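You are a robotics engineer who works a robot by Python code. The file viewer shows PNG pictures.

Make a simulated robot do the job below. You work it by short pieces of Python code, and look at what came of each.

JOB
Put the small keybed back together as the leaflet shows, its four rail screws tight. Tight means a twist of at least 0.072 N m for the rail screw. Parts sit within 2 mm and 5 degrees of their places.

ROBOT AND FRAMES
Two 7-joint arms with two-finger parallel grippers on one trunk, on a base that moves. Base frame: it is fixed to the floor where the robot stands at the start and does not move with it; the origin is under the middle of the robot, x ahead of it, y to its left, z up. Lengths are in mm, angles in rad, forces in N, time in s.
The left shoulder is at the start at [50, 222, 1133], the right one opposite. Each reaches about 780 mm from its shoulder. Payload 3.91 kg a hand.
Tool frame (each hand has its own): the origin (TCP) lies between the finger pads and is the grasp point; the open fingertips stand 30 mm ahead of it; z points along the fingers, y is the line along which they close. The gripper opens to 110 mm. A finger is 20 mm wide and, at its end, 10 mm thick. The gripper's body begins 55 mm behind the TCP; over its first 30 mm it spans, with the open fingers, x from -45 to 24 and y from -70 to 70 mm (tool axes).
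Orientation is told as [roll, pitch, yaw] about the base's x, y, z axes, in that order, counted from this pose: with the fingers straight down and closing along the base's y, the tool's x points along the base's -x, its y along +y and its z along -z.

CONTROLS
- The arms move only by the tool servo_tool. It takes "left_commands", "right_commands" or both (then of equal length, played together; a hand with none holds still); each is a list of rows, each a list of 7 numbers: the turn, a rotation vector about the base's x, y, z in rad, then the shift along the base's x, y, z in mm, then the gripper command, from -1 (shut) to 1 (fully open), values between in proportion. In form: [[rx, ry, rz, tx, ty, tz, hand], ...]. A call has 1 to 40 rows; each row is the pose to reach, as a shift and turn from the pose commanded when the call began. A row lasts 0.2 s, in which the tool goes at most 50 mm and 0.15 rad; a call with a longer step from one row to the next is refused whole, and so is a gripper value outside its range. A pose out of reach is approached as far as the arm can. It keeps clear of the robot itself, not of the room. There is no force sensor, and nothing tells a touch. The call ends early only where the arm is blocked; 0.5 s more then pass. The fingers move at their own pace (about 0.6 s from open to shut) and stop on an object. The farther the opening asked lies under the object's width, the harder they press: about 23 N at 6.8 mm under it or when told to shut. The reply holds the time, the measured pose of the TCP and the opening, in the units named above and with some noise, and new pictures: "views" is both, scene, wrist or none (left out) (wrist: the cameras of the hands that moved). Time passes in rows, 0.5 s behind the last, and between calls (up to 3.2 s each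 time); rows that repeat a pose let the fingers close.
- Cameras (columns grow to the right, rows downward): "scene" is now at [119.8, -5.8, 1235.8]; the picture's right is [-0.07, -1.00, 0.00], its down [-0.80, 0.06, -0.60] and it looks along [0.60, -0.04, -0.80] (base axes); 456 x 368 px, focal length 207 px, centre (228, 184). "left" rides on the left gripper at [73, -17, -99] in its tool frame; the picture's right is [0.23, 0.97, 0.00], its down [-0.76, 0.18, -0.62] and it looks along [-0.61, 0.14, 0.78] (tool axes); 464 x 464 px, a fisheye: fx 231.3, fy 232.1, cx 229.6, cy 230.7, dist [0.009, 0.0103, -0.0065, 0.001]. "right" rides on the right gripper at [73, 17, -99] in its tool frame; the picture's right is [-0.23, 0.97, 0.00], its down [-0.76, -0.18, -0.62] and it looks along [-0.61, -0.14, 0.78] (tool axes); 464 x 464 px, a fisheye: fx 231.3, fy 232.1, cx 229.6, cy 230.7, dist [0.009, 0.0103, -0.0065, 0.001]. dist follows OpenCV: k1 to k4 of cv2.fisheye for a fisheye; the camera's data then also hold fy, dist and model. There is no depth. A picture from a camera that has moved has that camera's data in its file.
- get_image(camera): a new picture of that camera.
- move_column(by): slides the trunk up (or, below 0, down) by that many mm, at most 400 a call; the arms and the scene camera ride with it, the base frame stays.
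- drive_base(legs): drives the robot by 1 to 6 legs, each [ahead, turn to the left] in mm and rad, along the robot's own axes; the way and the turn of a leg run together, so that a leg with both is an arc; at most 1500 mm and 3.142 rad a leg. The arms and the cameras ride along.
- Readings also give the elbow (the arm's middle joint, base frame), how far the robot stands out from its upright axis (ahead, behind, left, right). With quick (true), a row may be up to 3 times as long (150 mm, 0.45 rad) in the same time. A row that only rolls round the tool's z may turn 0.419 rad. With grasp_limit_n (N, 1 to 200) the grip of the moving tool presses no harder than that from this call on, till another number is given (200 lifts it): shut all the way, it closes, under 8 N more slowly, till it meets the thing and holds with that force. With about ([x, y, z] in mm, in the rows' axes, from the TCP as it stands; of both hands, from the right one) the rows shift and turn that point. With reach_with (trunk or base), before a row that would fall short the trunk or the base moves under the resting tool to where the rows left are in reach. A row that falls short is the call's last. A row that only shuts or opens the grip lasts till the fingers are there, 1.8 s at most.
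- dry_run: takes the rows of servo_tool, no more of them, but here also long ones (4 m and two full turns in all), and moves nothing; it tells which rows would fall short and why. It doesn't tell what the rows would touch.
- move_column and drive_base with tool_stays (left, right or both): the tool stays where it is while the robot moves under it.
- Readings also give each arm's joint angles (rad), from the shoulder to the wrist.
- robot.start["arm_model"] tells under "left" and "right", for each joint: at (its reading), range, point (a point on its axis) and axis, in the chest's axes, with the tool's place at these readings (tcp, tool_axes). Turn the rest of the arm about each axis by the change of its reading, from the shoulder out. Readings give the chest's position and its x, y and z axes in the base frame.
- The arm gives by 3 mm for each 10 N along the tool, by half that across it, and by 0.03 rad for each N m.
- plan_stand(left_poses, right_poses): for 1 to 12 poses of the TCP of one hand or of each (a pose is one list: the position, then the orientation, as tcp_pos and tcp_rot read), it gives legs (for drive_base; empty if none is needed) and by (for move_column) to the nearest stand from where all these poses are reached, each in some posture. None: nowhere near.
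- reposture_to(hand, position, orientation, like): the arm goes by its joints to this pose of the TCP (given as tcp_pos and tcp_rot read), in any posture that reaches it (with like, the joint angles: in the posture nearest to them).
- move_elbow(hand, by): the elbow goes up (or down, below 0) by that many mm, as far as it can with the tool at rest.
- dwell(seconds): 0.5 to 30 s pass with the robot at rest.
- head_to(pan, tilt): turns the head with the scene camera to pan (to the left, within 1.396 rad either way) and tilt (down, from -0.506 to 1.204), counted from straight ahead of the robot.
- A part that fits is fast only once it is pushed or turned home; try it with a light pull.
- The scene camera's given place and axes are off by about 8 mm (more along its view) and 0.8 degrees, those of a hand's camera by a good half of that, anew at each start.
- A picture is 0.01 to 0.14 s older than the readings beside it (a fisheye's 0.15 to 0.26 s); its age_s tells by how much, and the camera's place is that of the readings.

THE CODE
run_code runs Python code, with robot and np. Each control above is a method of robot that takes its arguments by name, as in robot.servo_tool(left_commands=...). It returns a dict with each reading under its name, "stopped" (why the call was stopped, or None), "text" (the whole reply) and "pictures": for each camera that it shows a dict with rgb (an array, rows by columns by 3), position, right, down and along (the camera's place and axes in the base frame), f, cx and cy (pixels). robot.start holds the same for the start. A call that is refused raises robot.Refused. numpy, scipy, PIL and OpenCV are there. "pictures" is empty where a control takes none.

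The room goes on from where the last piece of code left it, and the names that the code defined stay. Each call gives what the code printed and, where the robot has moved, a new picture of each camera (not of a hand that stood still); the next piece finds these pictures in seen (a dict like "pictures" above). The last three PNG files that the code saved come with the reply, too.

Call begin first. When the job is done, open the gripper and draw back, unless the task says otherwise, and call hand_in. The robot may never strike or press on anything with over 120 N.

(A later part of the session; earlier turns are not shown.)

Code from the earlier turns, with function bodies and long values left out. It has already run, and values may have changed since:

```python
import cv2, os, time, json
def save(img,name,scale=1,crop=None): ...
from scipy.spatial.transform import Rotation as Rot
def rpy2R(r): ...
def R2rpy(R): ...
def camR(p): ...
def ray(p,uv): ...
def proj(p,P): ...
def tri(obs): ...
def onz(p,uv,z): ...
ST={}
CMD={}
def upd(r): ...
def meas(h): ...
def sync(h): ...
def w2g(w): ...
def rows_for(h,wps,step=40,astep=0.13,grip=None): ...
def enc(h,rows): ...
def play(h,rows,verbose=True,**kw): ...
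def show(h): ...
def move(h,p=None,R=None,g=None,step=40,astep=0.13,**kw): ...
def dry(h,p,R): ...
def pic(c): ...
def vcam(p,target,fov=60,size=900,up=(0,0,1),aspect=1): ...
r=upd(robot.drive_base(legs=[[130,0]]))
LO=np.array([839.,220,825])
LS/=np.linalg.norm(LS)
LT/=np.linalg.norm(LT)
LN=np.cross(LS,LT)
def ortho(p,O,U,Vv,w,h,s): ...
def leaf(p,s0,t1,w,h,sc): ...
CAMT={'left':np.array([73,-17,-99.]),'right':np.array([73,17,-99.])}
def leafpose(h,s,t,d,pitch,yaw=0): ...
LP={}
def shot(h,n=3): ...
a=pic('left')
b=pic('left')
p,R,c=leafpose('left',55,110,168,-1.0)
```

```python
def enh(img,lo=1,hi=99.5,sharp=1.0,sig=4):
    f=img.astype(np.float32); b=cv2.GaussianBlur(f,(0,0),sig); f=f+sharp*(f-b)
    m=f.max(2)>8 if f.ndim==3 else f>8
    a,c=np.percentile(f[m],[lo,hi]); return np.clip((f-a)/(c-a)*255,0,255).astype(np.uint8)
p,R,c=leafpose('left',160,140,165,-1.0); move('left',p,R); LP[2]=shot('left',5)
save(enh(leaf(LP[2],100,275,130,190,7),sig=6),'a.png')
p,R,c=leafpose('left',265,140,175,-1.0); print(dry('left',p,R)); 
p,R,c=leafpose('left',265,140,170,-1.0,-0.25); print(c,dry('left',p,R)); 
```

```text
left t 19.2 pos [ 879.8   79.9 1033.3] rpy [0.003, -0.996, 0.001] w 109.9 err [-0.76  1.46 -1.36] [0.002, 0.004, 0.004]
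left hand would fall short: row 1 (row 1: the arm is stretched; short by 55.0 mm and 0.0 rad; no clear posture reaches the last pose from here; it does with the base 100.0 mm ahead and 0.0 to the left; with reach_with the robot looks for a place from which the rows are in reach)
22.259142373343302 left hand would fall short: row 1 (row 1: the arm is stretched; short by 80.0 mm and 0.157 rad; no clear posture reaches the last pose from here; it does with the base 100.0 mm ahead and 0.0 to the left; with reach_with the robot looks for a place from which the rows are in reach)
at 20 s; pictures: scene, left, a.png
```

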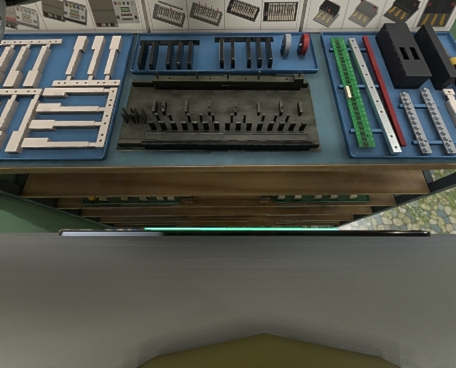

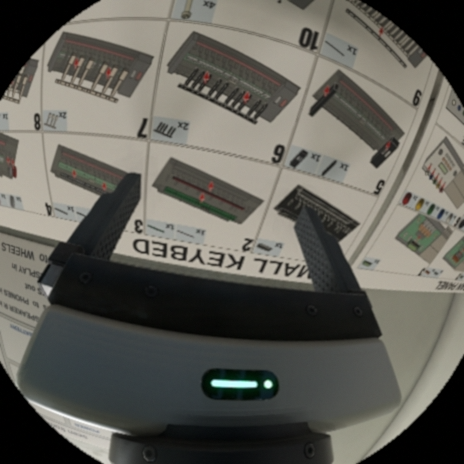

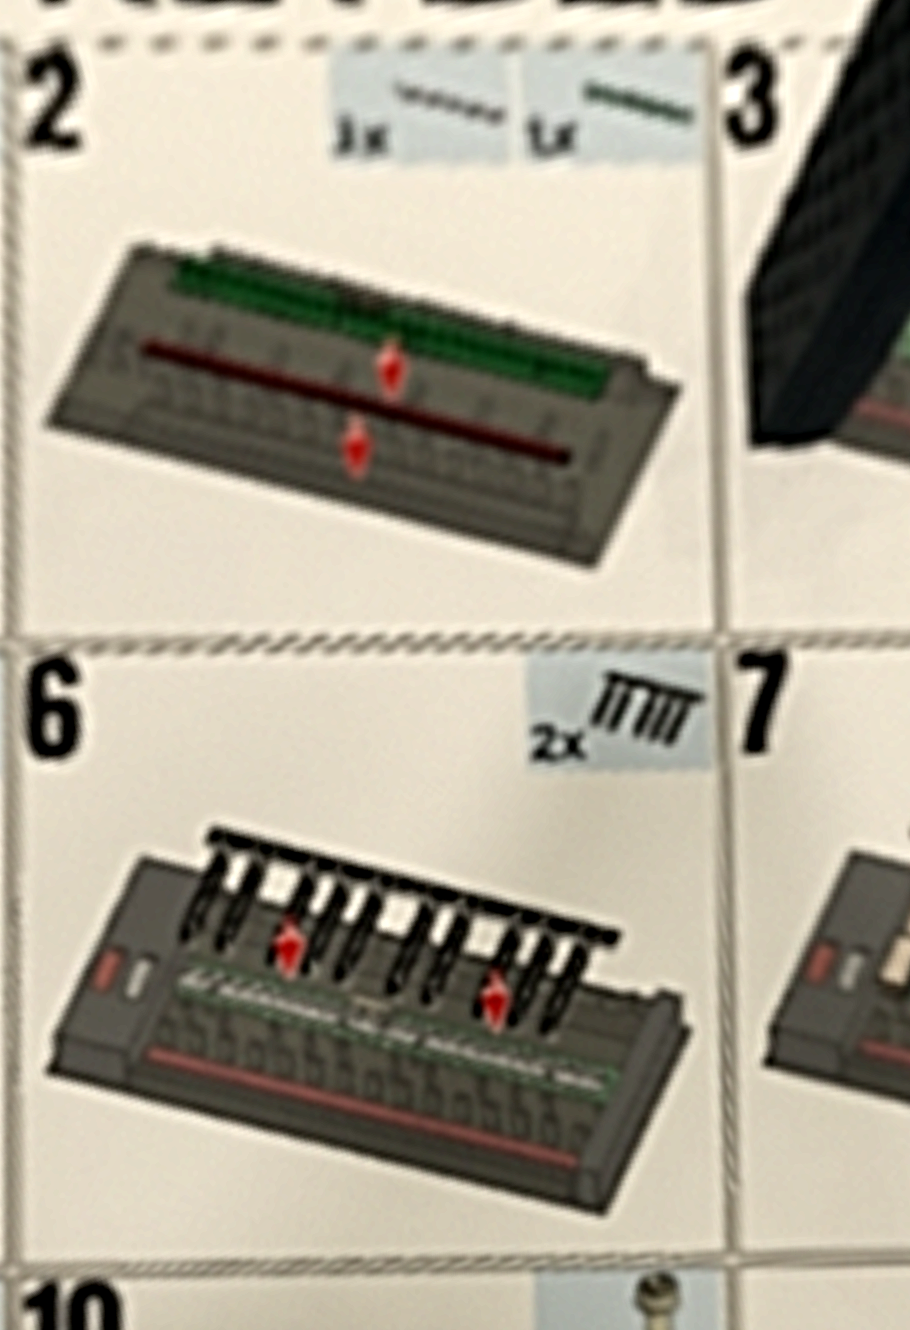

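```python
p,R,c=leafpose('left',160,25,165,-1.0); print(p,c); move('left',p,R); LP[10]=shot('left',5)
save(enh(leaf(LP[10],100,100,220,100,7),sig=6),'a.png')
p,R,c=leafpose('left',60,25,165,-1.0); move('left',p,R); LP[9]=shot('left',5)
save(enh(leaf(LP[9],0,185,130,185,7),sig=6),'b.png')
move('left',[700,250,1050],[0,-0.7,0])
move('left',[560,330,1080],[0,0,0])
p,R,c=leafpose('right',265,140,200,-1.0); print(dry('right',p,R)); 
```

```text
[825.76  79.42 933.56] 29.483032910776956
left t 20.7 pos [823.9  79.8 932.8] rpy [0.003, -0.999, -0.001] w 109.9 err [-1.86  0.38 -0.76] [0.002, 0.001, 0.002]
left t 22.2 pos [824.8 179.6 934.1] rpy [0.003, -0.997, -0.002] w 109.9 err [-2.76  0.19  0.54] [0.002, 0.003, 0.001]
left t 24.1 pos [ 696.   249.7 1049.1] rpy [0.003, -0.699, -0.005] w 109.9 err [-4.  -0.3 -0.9] [0.002, 0.001, -0.003]
left t 25.7 pos [ 557.4  331.3 1078.1] rpy [0.003, -0.002, -0.007] w 109.9 err [-2.6  1.3 -1.9] [0.003, -0.002, -0.007]
right hand would fall short: row 1 (row 1: joint 1, 2 at its end (1 is at the shoulder); short by 187.0 mm and 0.454 rad; another posture of the arm reaches the last pose; with reach_with the robot looks for a place from which the rows are in reach)
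at 26 s; pictures: scene, left, a.png, b.png
```

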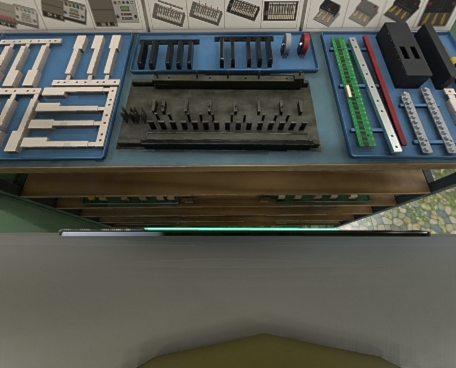

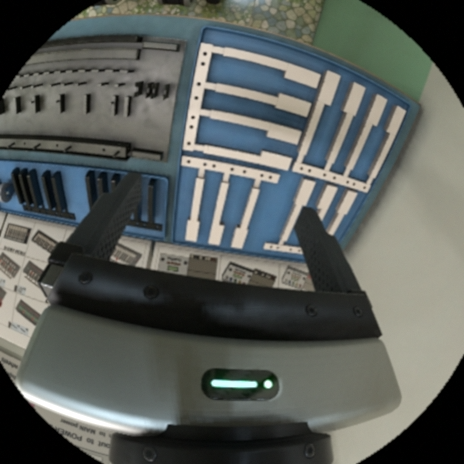

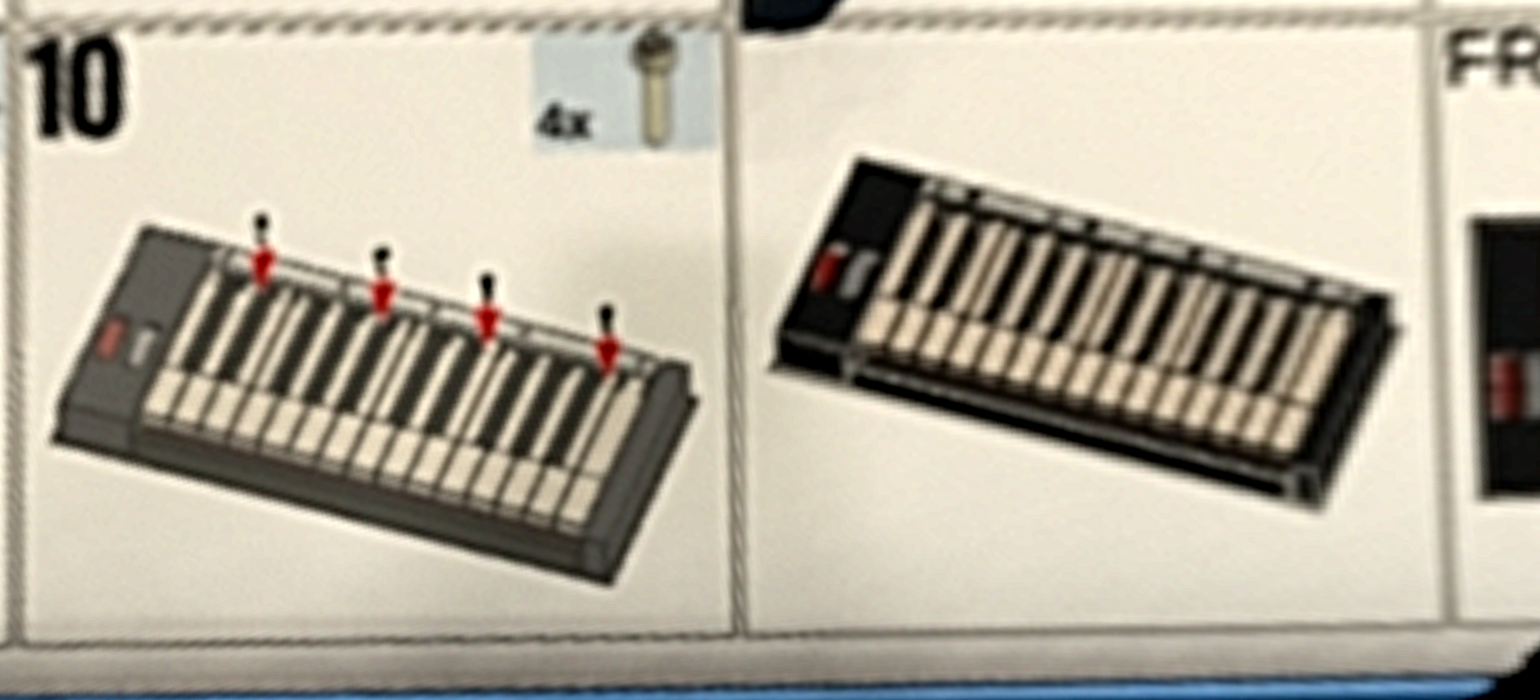

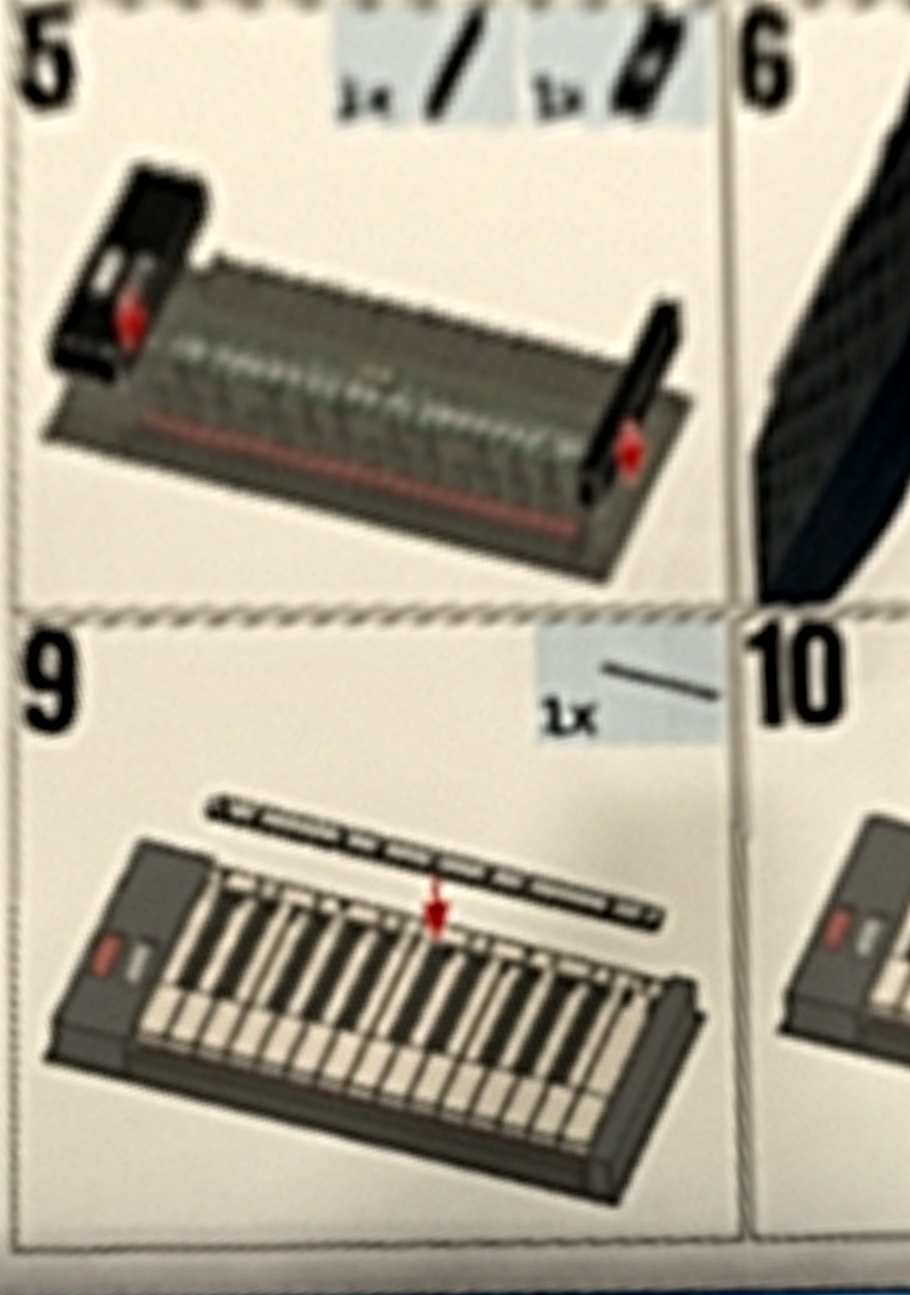

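```python
AM=robot.start['arm_model']
def fk(h,q,chest=None):
    m=AM[h]; R=np.eye(3); t=np.zeros(3); pts=[]
    for i in range(7):
        a=np.array(m['axis'][i]); a=a/np.linalg.norm(a); c=np.array(m['point'][i])
        Ri=Rot.from_rotvec(a*(q[i]-m['at'][i])).as_matrix()
        pts.append(R@c+t)
        t=R@(c-Ri@c)+t; R=R@Ri
    p=R@np.array(m['tcp'])+t; Rt=R@np.array(m['tool_axes']).T
    cp=np.array(ST['chest position']); cR=np.array(ST['chest axes']).T
    return cR@p+cp,cR@Rt,np.array(pts)@cR.T+cp
ql=np.array(ST['left_joint angles']); print(ql,fk('left',ql)[0],ST['left_tcp_pos'])
import itertools
pl,Rl,ptl=fk('left',ql)
for sg in itertools.product([1,-1],repeat=4):
    q=ql*np.array([1,1,sg[0],1,sg[1],sg[2],sg[3]]); p,R,pt=fk('right',q)
    if np.linalg.norm(p*[1,-1,1]-pl)<20: print(sg,p,R2rpy(R))
```

```text
[ 2.08  1.03 -1.81  1.62 -1.31  1.76 -2.57] [ 556.78  329.3  1078.58] [557.4, 331.3, 1078.1]
(1, 1, 1, 1) [ 558.96 -328.59 1078.61] [-0.   -0.    0.01]
(1, 1, 1, -1) [ 558.97 -328.6  1078.61] [-0.   -0.    1.16]
at 26 s; pictures: none, as the robot has not moved
```

```python
try:
    r=upd(robot.reposture_to(hand='right',position=[520,-260,1120],orientation=[0,0,0],like=[2.0,0.8,-1.7,1.7,-1.3,1.76,-2.3])); print(r['text']); sync('right')
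except robot.Refused as e: print(e)
p,R,c=leafpose('right',265,140,200,-1.0); print(dry('right',p,R)); 
```

```text
time_s: 30.8
left_tcp_pos: [557.7, 331.5, 1078.0]
left_tcp_rot: [0.004, -0.002, -0.005]
left_width: 109.9
left_joint angles: [2.093, 1.026, -1.834, 1.618, -1.302, 1.745, -2.571]
left_elbow: [308.5, 467.8, 1215.2]
right_tcp_pos: [521.7, -259.6, 1119.9]
right_tcp_rot: [0.001, 0.004, 0.004]
right_width: 109.9
right_joint angles: [2.086, 0.962, -1.648, 1.768, -1.204, 1.85, -2.295]
right_elbow: [326.0, -453.1, 1225.8]
trunk travel left (down, up): [-376.0, 107.0]
robot x, y, heading: [112.9, 1.0, 0.007]
stands out: [495.0, 293.0, 533.0, 519.0]
chest position: [111.0, 0.9, 1132.8]
chest axes: [[1.0, 0.0031, -0.0001], [-0.0031, 1.0, -0.0001], [0.0001, 0.0001, 1.0]]
head pan, tilt: [-0.002, 1.199]
every row is in reach
at 31 s; pictures: scene, right
```

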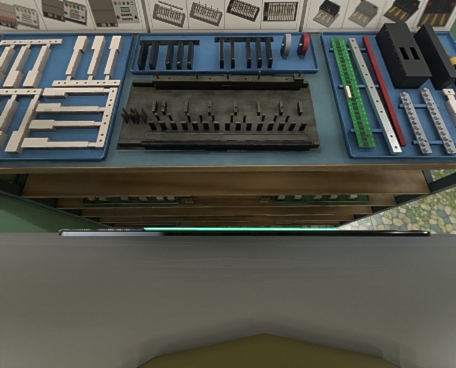

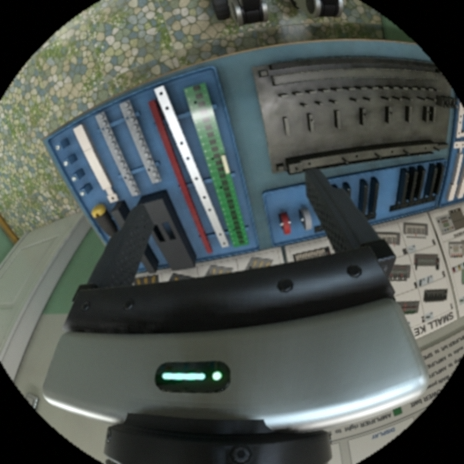

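```python
p,R,c=leafpose('right',280,130,210,-1.0); move('right',p,R)
p,R,c=leafpose('right',280,130,165,-1.0); print(c); move('right',p,R); LP[3]=shot('right',5)
save(enh(leaf(LP[3],200,275,130,190,7),sig=6),'a.png')
p,R,c=leafpose('right',365,145,162,-1.0); move('right',p,R); LP[4]=shot('right',5)
save(enh(leaf(LP[4],300,275,130,190,7),sig=6),'b.png')
p,R,c=leafpose('right',365,40,162,-1.0); move('right',p,R); LP[12]=shot('right',5)
save(enh(leaf(LP[12],300,185,130,185,7),sig=6),'c.png')
```

```text
right t 33.3 pos [ 831.1  -72.2 1045.7] rpy [0.0, -1.0, 0.0] w 109.9 err [-2.99  2.55 -1.62] [-0.0, -0.0, -0.0]
28.94511805204832
right t 34.2 pos [ 872.3  -74.3 1025.6] rpy [0.002, -1.0, -0.002] w 109.9 err [-1.34  1.16 -0.27] [0.001, -0.0, -0.0]
right t 35.7 pos [ 881.5 -160.1 1038.1] rpy [0.003, -1.002, -0.002] w 109.9 err [-0.39  0.52  0.48] [0.002, -0.002, 0.001]
right t 37.2 pos [ 829.9 -160.   946.7] rpy [0.002, -1.004, -0.002] w 109.9 err [-1.95 -0.28  1.38] [0.001, -0.004, -0.0]
at 38 s; pictures: scene, right, a.png, b.png, c.png
```

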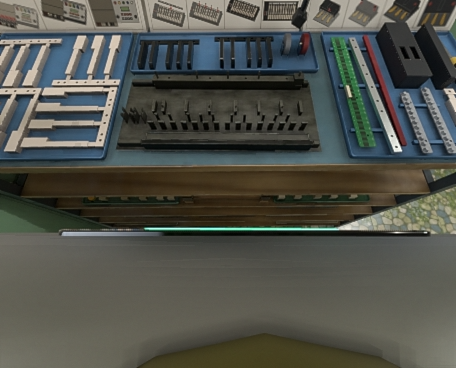

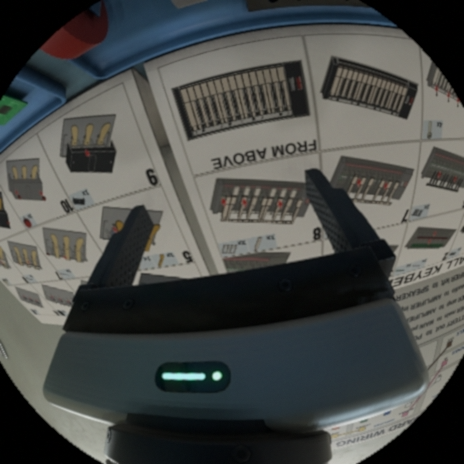

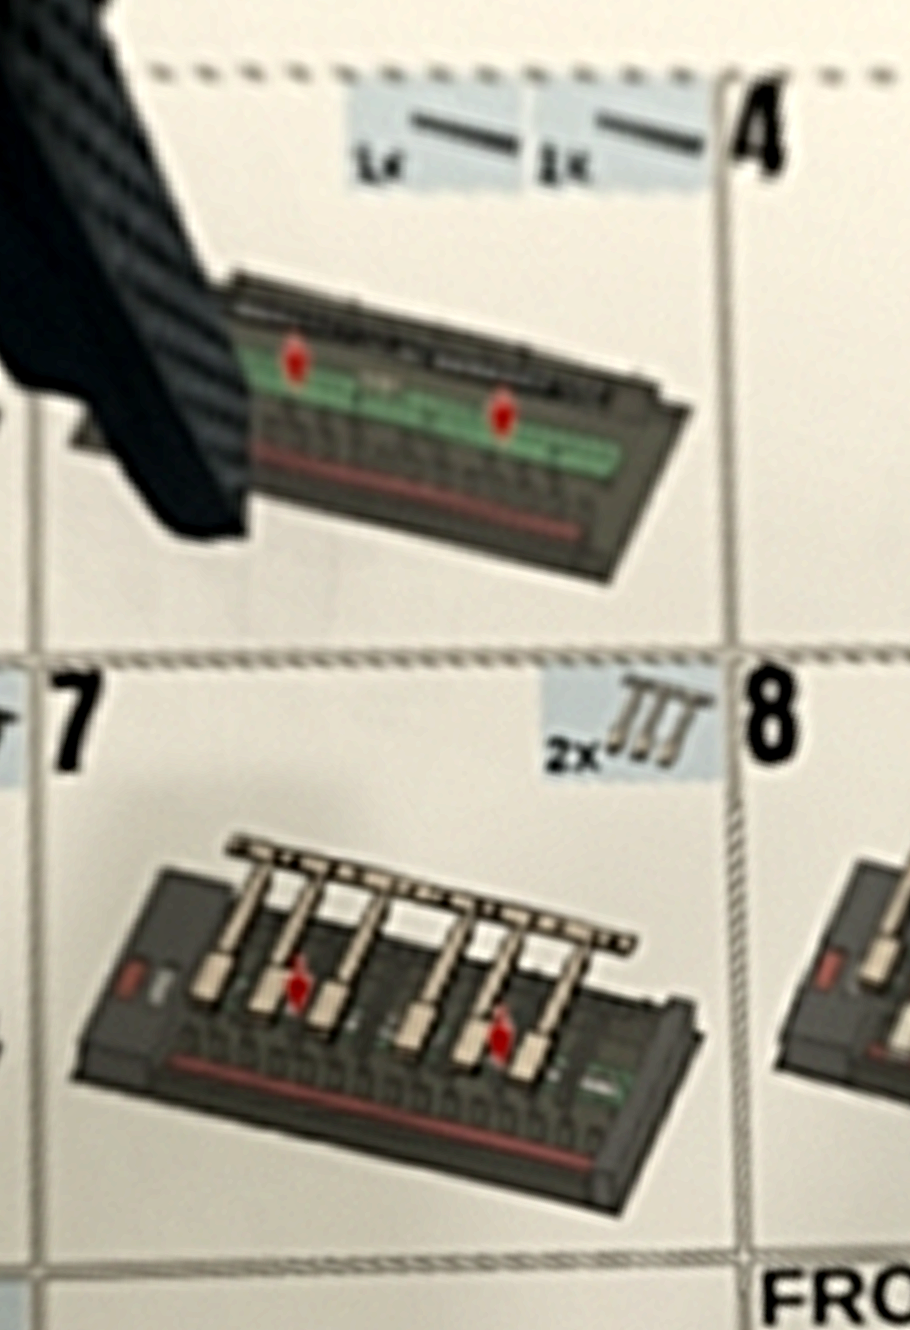

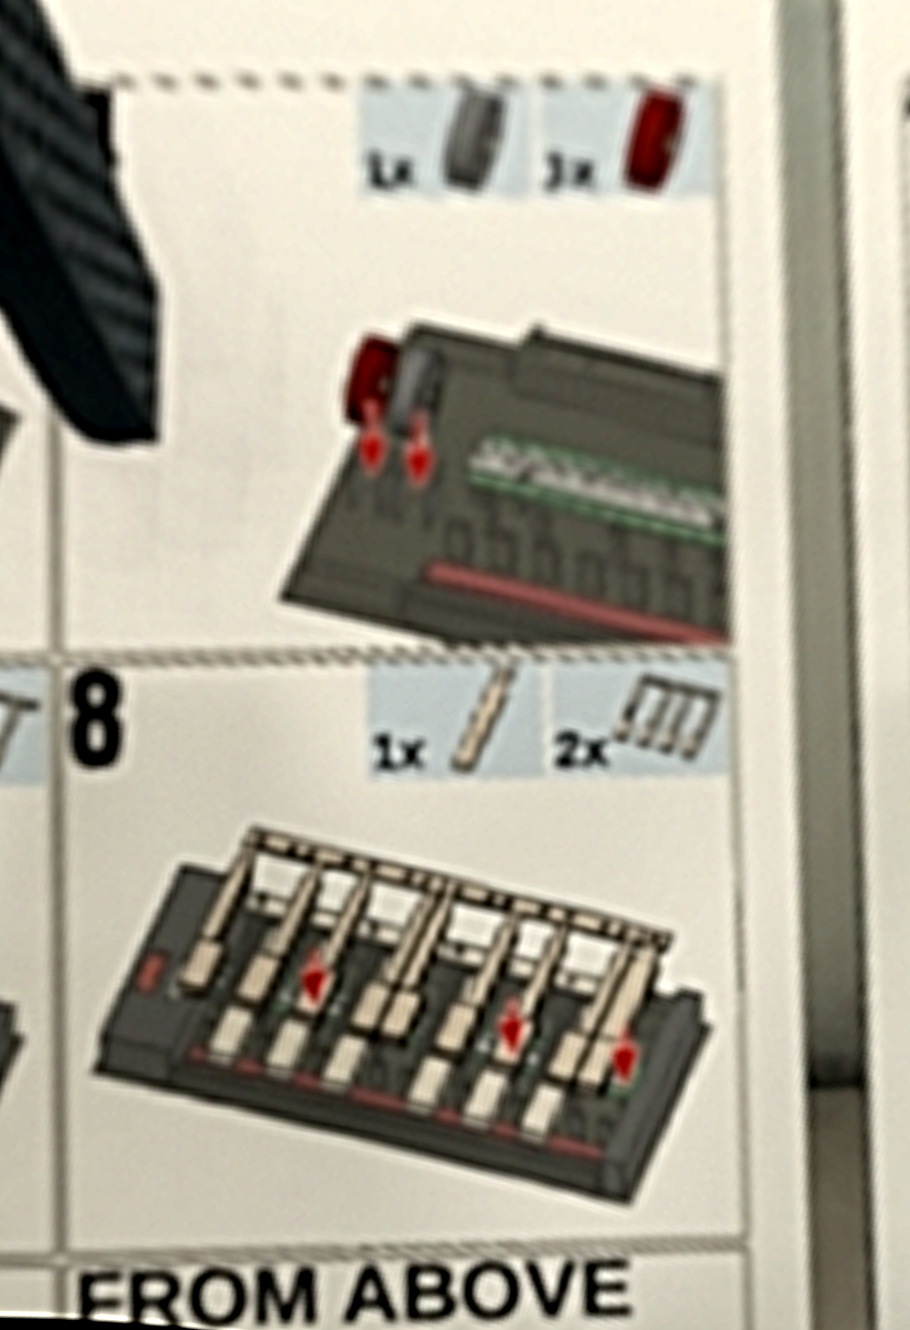

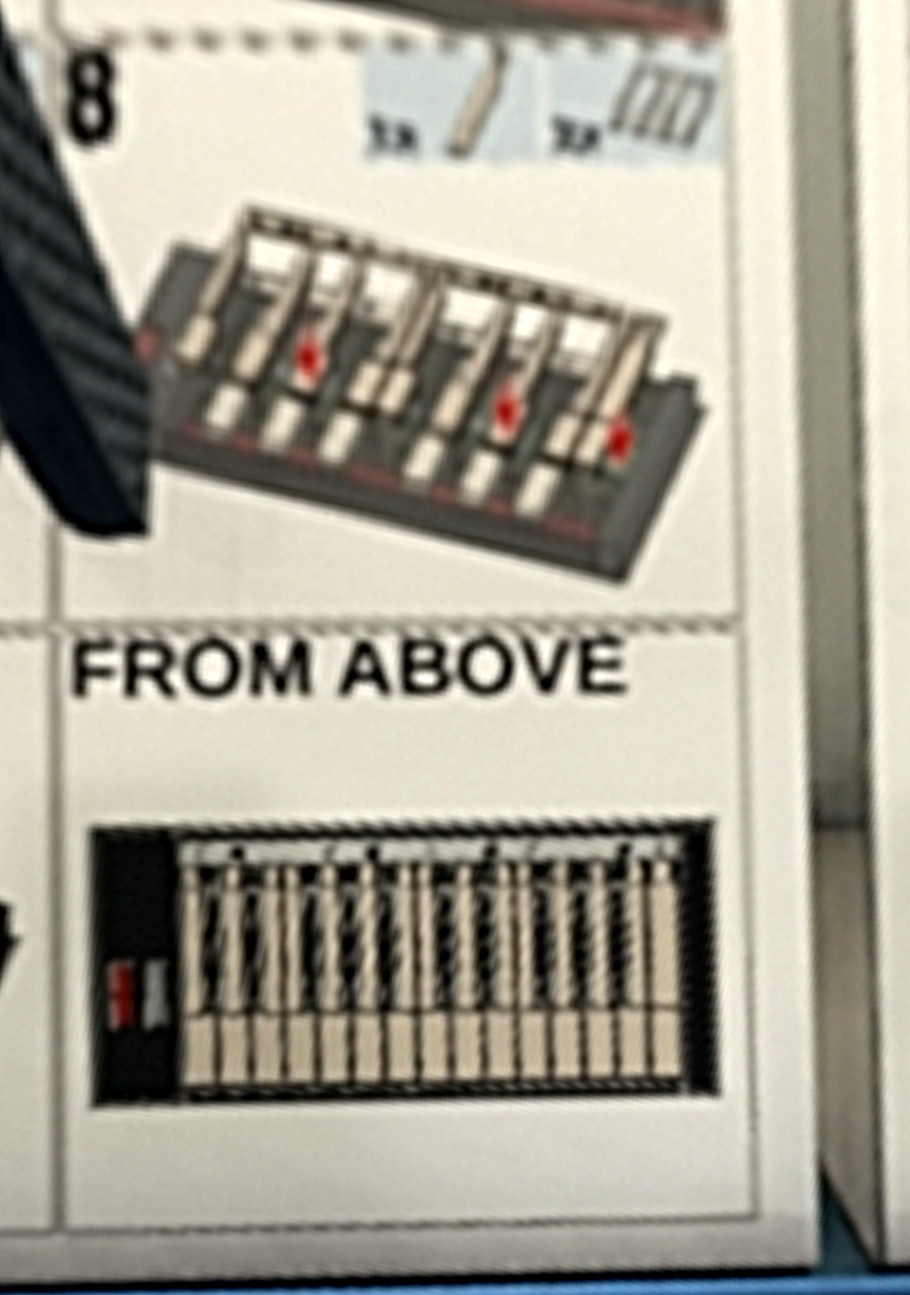

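```python
p,R,c=leafpose('right',255,130,175,-1.0); print(dry('right',p,R))
p,R,c=leafpose('right',262,110,175,-1.0); move('right',p,R); LP[33]=shot('right',5)
save(enh(leaf(LP[33],200,275,130,100,9),sig=7),'a.png')
move('right',[720,-200,1040],[0,-0.7,0])
move('right',[560,-330,1040],[0,0,0])
for i in range(8):
    upd(robot.dwell(seconds=0.5)); p=pic('right'); t,R=meas('right')
    print(ST['time_s'],t,ST['right_tcp_rot'],p['position'],np.round(Rot.from_matrix(camR(p)).as_rotvec(),4).tolist(),R.T@(p['position']-t),ST['right_joint angles'][:3],ST['chest position'])
```

```text
every row is in reach
right t 38.9 pos [ 852.4  -56.1 1014.1] rpy [-0.001, -1.0, -0.002] w 109.9 err [-3.24  1.03  1.05] [-0.001, 0.0, -0.003]
right t 40.8 pos [ 716.4 -198.  1039.2] rpy [0.001, -0.711, 0.0] w 109.9 err [-3.6  2.  -0.8] [0.001, -0.011, 0.001]
right t 42.4 pos [ 559.4 -329.8 1039.9] rpy [0.005, -0.004, 0.001] w 109.9 err [-0.6  0.2 -0.1] [0.005, -0.004, 0.001]
42.9 [ 559.6 -330.  1039.7] [0.003, -0.004, 0.001] [ 485.  -313.7 1140.6] [2.0055, 1.587, 0.5635] [  74.18   16.68 -101.15] [1.932, 1.079, -1.738] [110.2, -0.3, 1135.9]
43.4 [ 559.6 -329.9 1039.7] [0.003, -0.004, 0.001] [ 485.  -313.6 1140.6] [2.0051, 1.587, 0.564] [  74.18   16.68 -101.15] [1.932, 1.079, -1.737] [110.2, -0.3, 1135.9]
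43.9 [ 559.6 -329.8 1039.8] [0.003, -0.004, 0.001] [ 485.  -313.6 1140.6] [2.0049, 1.5871, 0.5641] [  74.18   16.58 -101.05] [1.932, 1.079, -1.737] [110.2, -0.3, 1135.9]
44.4 [ 559.6 -329.8 1039.8] [0.003, -0.004, 0.001] [ 485.  -313.6 1140.6] [2.005, 1.587, 0.5641] [  74.18   16.58 -101.05] [1.932, 1.079, -1.737] [110.2, -0.3, 1135.9]
44.9 [ 559.6 -329.9 1039.8] [0.003, -0.004, 0.001] [ 485.  -313.6 1140.6] [2.005, 1.587, 0.5641] [  74.18   16.68 -101.05] [1.932, 1.079, -1.737] [110.2, -0.3, 1135.9]
45.4 [ 559.6 -329.9 1039.8] [0.003, -0.004, 0.001] [ 485.  -313.6 1140.6] [2.0051, 1.5869, 0.5641] [  74.18   16.68 -101.05] [1.932, 1.079, -1.737] [110.2, -0.3, 1135.9]
45.9 [ 559.6 -329.9 1039.8] [0.003, -0.004, 0.001] [ 485.  -313.6 1140.6] [2.0051, 1.587, 0.5641] [  74.18   16.68 -101.05] [1.932, 1.079, -1.737] [110.2, -0.3, 1135.9]
46.4 [ 559.6 -329.9 1039.8] [0.003, -0.004, 0.001] [ 485.  -313.6 1140.6] [2.005, 1.587, 0.5641] [  74.18   16.68 -101.05] [1.932, 1.079, -1.737] [110.2, -0.3, 1135.9]
at 46 s; pictures: scene, right, a.png
```

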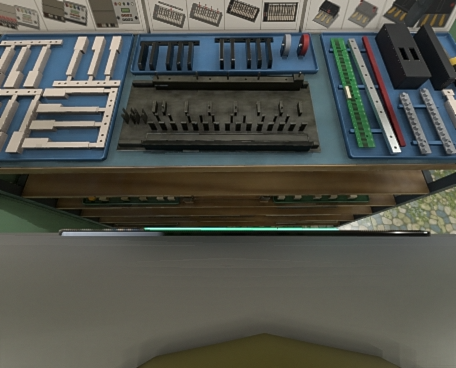

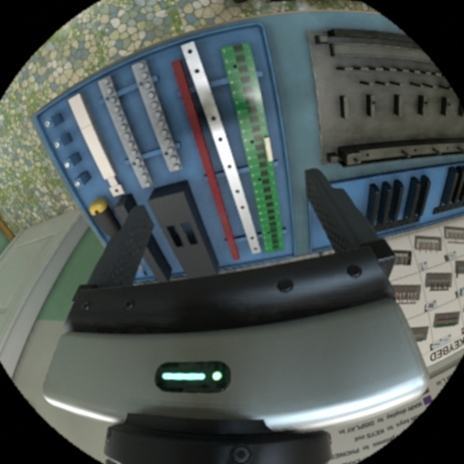

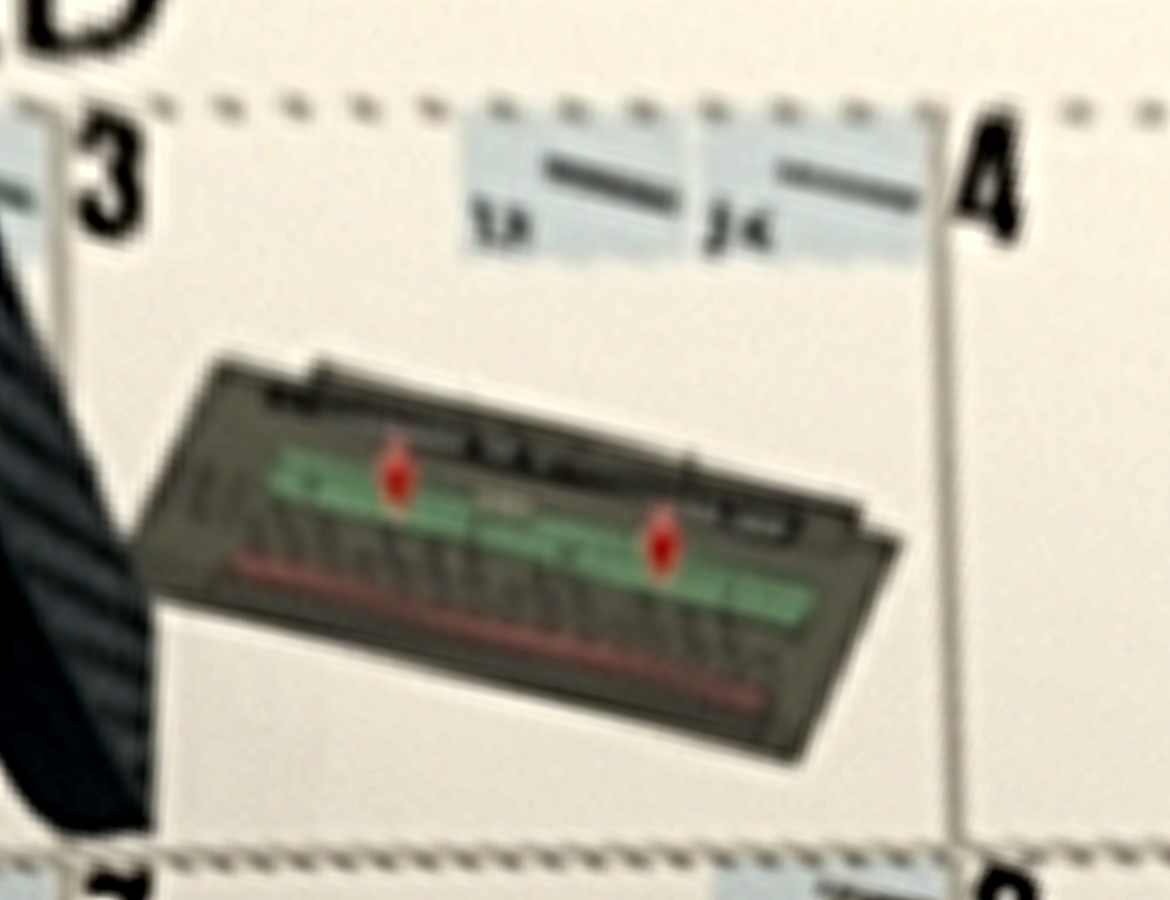

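```python
SH=[]
def shot(h,n=2,dw=0.5,tag=None):
    if dw: upd(robot.dwell(seconds=dw))
    ps=[robot.get_image(camera=h)['pictures'][h] for _ in range(n)]
    p=dict(ps[-1]); p['rgb']=np.round(np.mean([q['rgb'] for q in ps],0)).astype(np.uint8)
    p['name']=h; p['st']=dict(ST); p['tag']=tag
    if h in CMD: p['cmd']=(CMD[h][0].copy(),CMD[h][1].copy())
    p['nom']=(np.array(p['position']),camR(p))
    SH.append(p); p['id']=len(SH)-1
    return p
def ok(h,p,R):
    t=dry(h,p,R); return t.startswith('every row'),t
def survey(h,poses):
    out=[]
    for p,rp in poses:
        o,t=ok(h,p,rp)
        if not o: print('skip',p,rp,t[:110]); continue
        r=move(h,p,rp,verbose=False,step=45,astep=0.14)
        if r['stopped']: break
        out.append(shot(h,tag='survey'))
    return out
t0=time.time()
A=survey('right',[([560,-480,980],[0,0,0]),([560,-350,960],[0,0,0]),([680,-350,960],[0,0,0]),([680,-480,960],[0,0,0]),([660,-200,960],[0,0,0]),([540,-200,950],[0,0,0]),([540,-60,940],[0,0,0]),([660,-60,950],[0,0,0]),([620,-60,1040],[0,0.25,0])])
print(len(A),time.time()-t0); show('right'); print(ST['right_joint angles'])
def top(p,x0,x1,y0,y1,z,sc):  # picture: up = +x, left = +y
    return ortho(p,[x1,y1,z],[0,-1,0],[-1,0,0],y1-y0,x1-x0,sc)
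save(top(A[1],400,850,-660,-220,830,2.8),'a.png'); save(top(A[6],420,760,-280,200,835,2.8),'b.png')
```

```text
skip [680, -480, 960] [0, 0, 0] right hand would fall short: row 1 (row 1: joint 7 at its end (1 is at the shoulder); short by 83.0 mm and 0.0
8 21.605327367782593
right t 59.3 pos [ 616.   -61.1 1040.5] rpy [-0.002, 0.244, -0.001] w 109.9 err [-4.  -1.1  0.5] [-0.002, -0.006, -0.001]
[1.792, 0.182, -1.662, 0.988, -1.18, 1.815, -2.302]
at 59 s; pictures: scene, right, a.png, b.png
```

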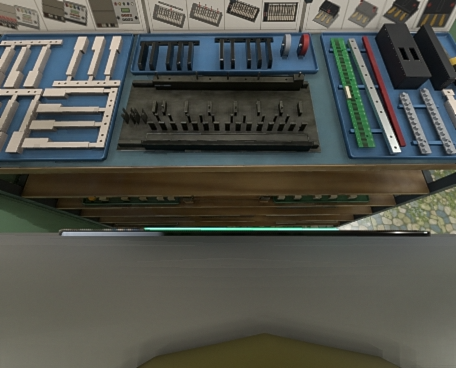

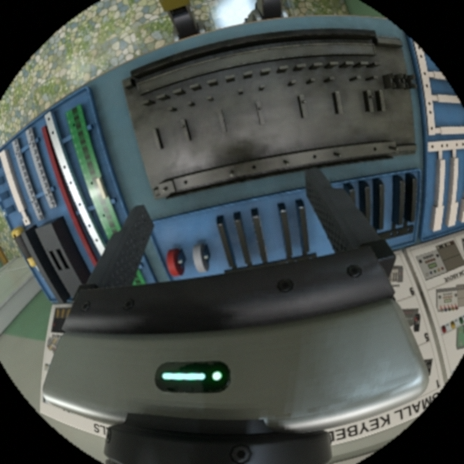

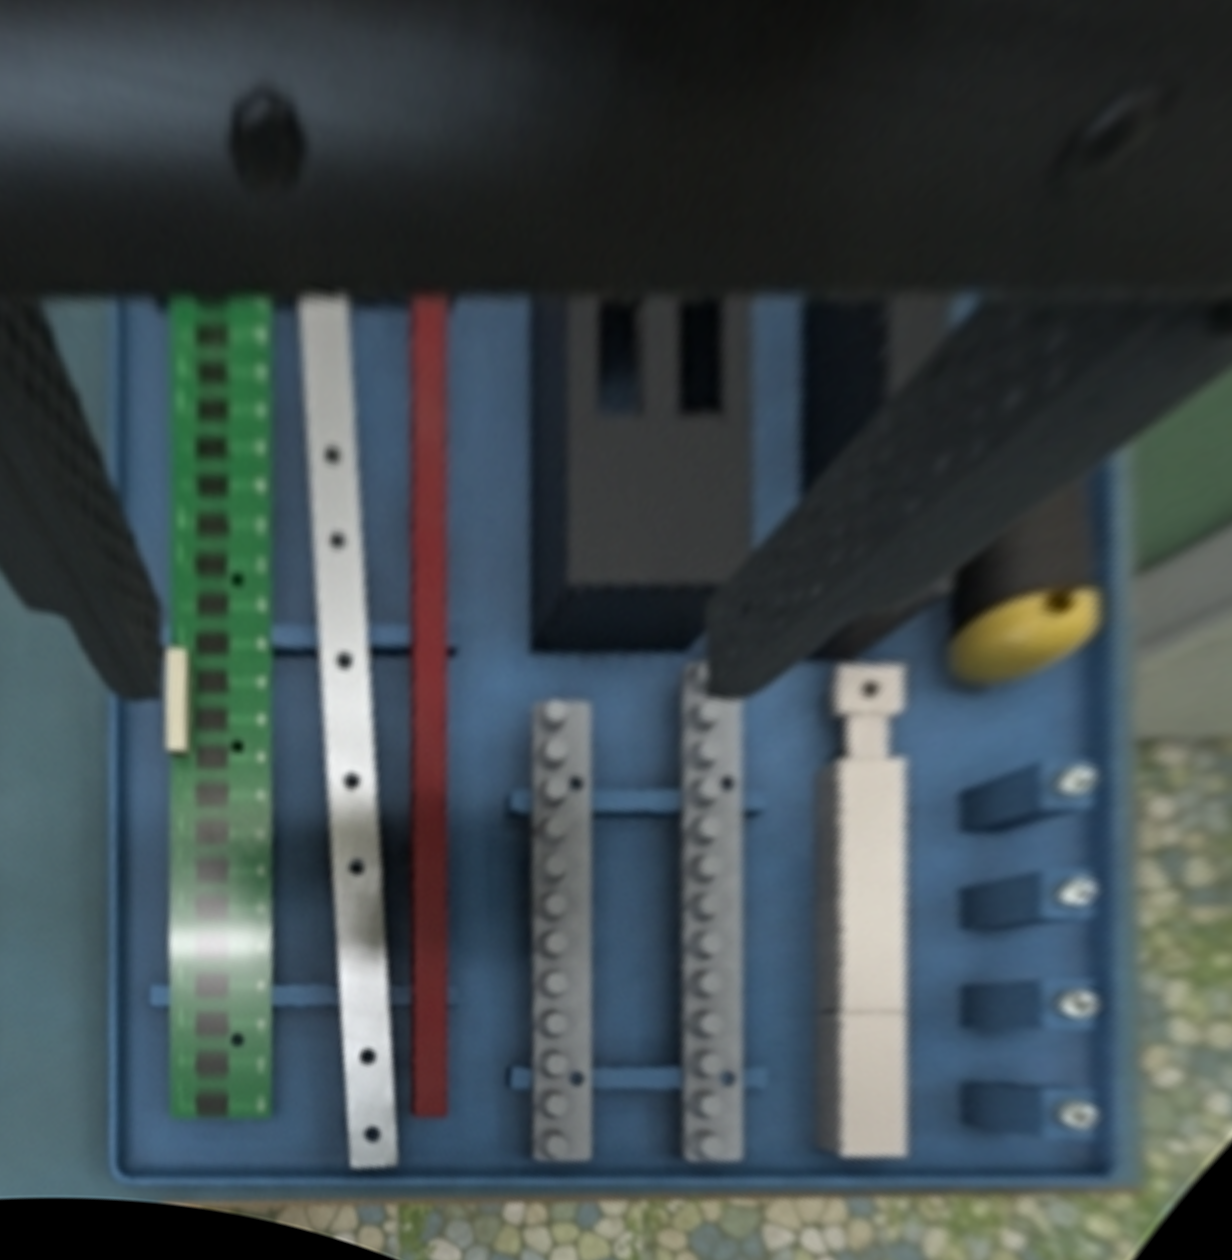

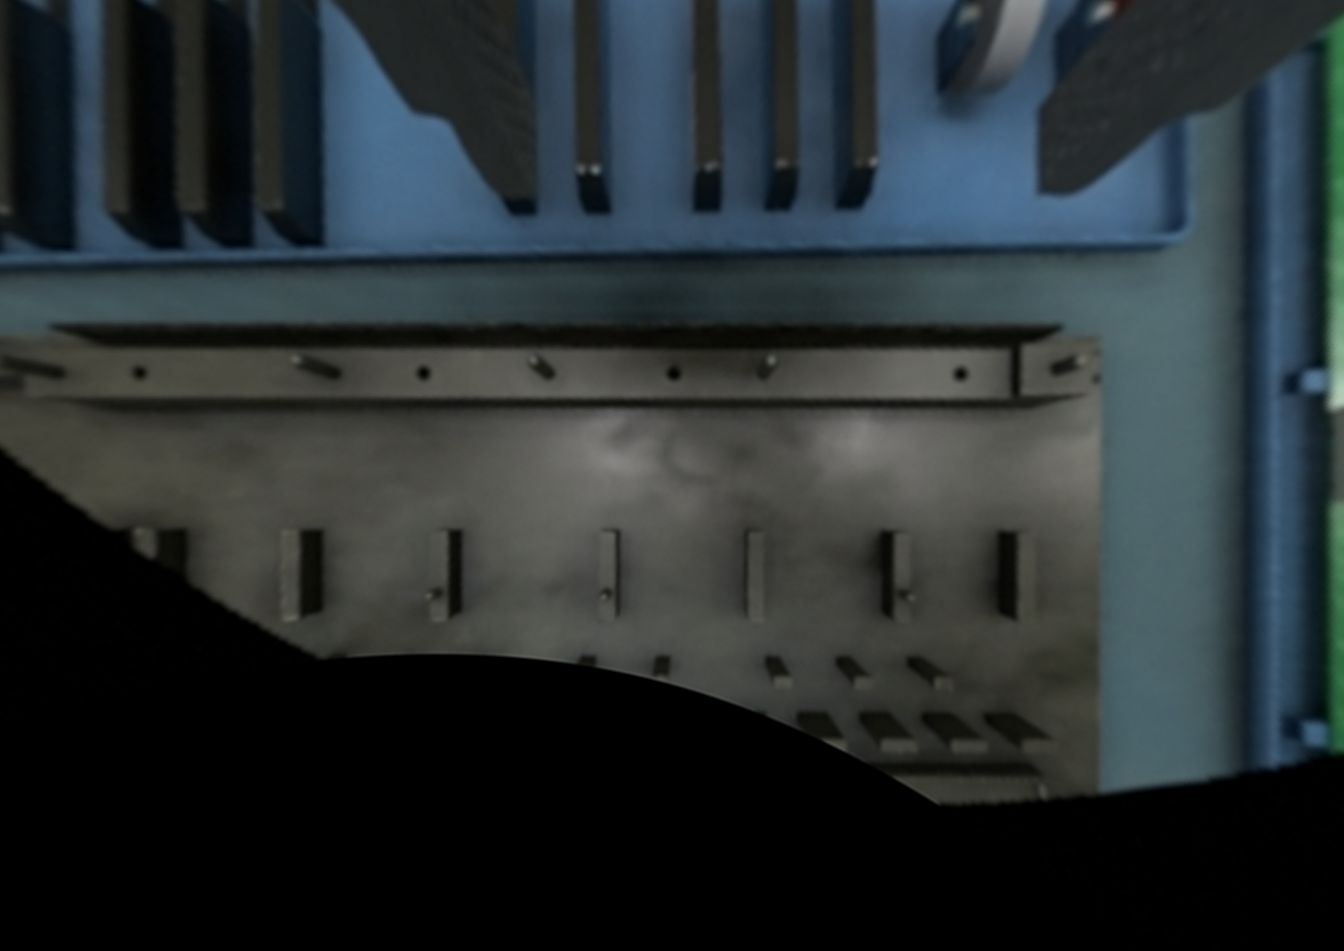

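```python
H=np.pi/2
B=survey('right',[([600,-60,980],[0,0,-0.8]),([560,-60,950],[0,0,-H]),([560,60,960],[0,0,-H]),([680,-80,960],[0,0,-H]),([700,-220,970],[0,0,-H]),([540,-220,960],[0,0,-H]),([540,-400,960],[0,0,-H]),([700,-400,980],[0,0,-H]),([680,-560,980],[0,0,-H]),([520,-560,960],[0,0,-H]),
 ([520,-520,980],[0,0,-2.4]),([500,-500,960],[0,0,-3.14]),([640,-500,990],[0,0,-3.14]),([640,-330,980],[0,0,-3.14]),([480,-330,960],[0,0,-3.14]),([480,-150,950],[0,0,-3.14]),([640,-150,960],[0,0,-3.14]),([600,0,960],[0,0,-3.14]),([470,0,950],[0,0,-3.14]),([470,-50,1060],[0,0,-3.14])])
print(len(B)); show('right'); print(ST['right_joint angles'])
save(top(B[12],560,860,-660,-300,830,3.5),'a.png'); save(top(B[-2],420,700,-220,200,835,3.2),'b.png'); save(top(B[16],600,860,-280,50,835,3.8),'c.png')
```

```text
skip [680, -560, 980] [0, 0, -1.5707963267948966] right hand would fall short: row 1 (row 1: joint 4 at its end (1 is at the shoulder); short by 81.0 mm and 0.0
19
right t 93.5 pos [ 470.9  -50.1 1060.5] rpy [-0.003, -0.004, -3.14] w 109.9 err [ 0.9 -0.1  0.5] [0.003, 0.004, -0.0]
[2.086, 0.443, -1.74, 1.904, -1.108, 1.482, 1.401]
at 94 s; pictures: scene, right, a.png, b.png, c.png
```

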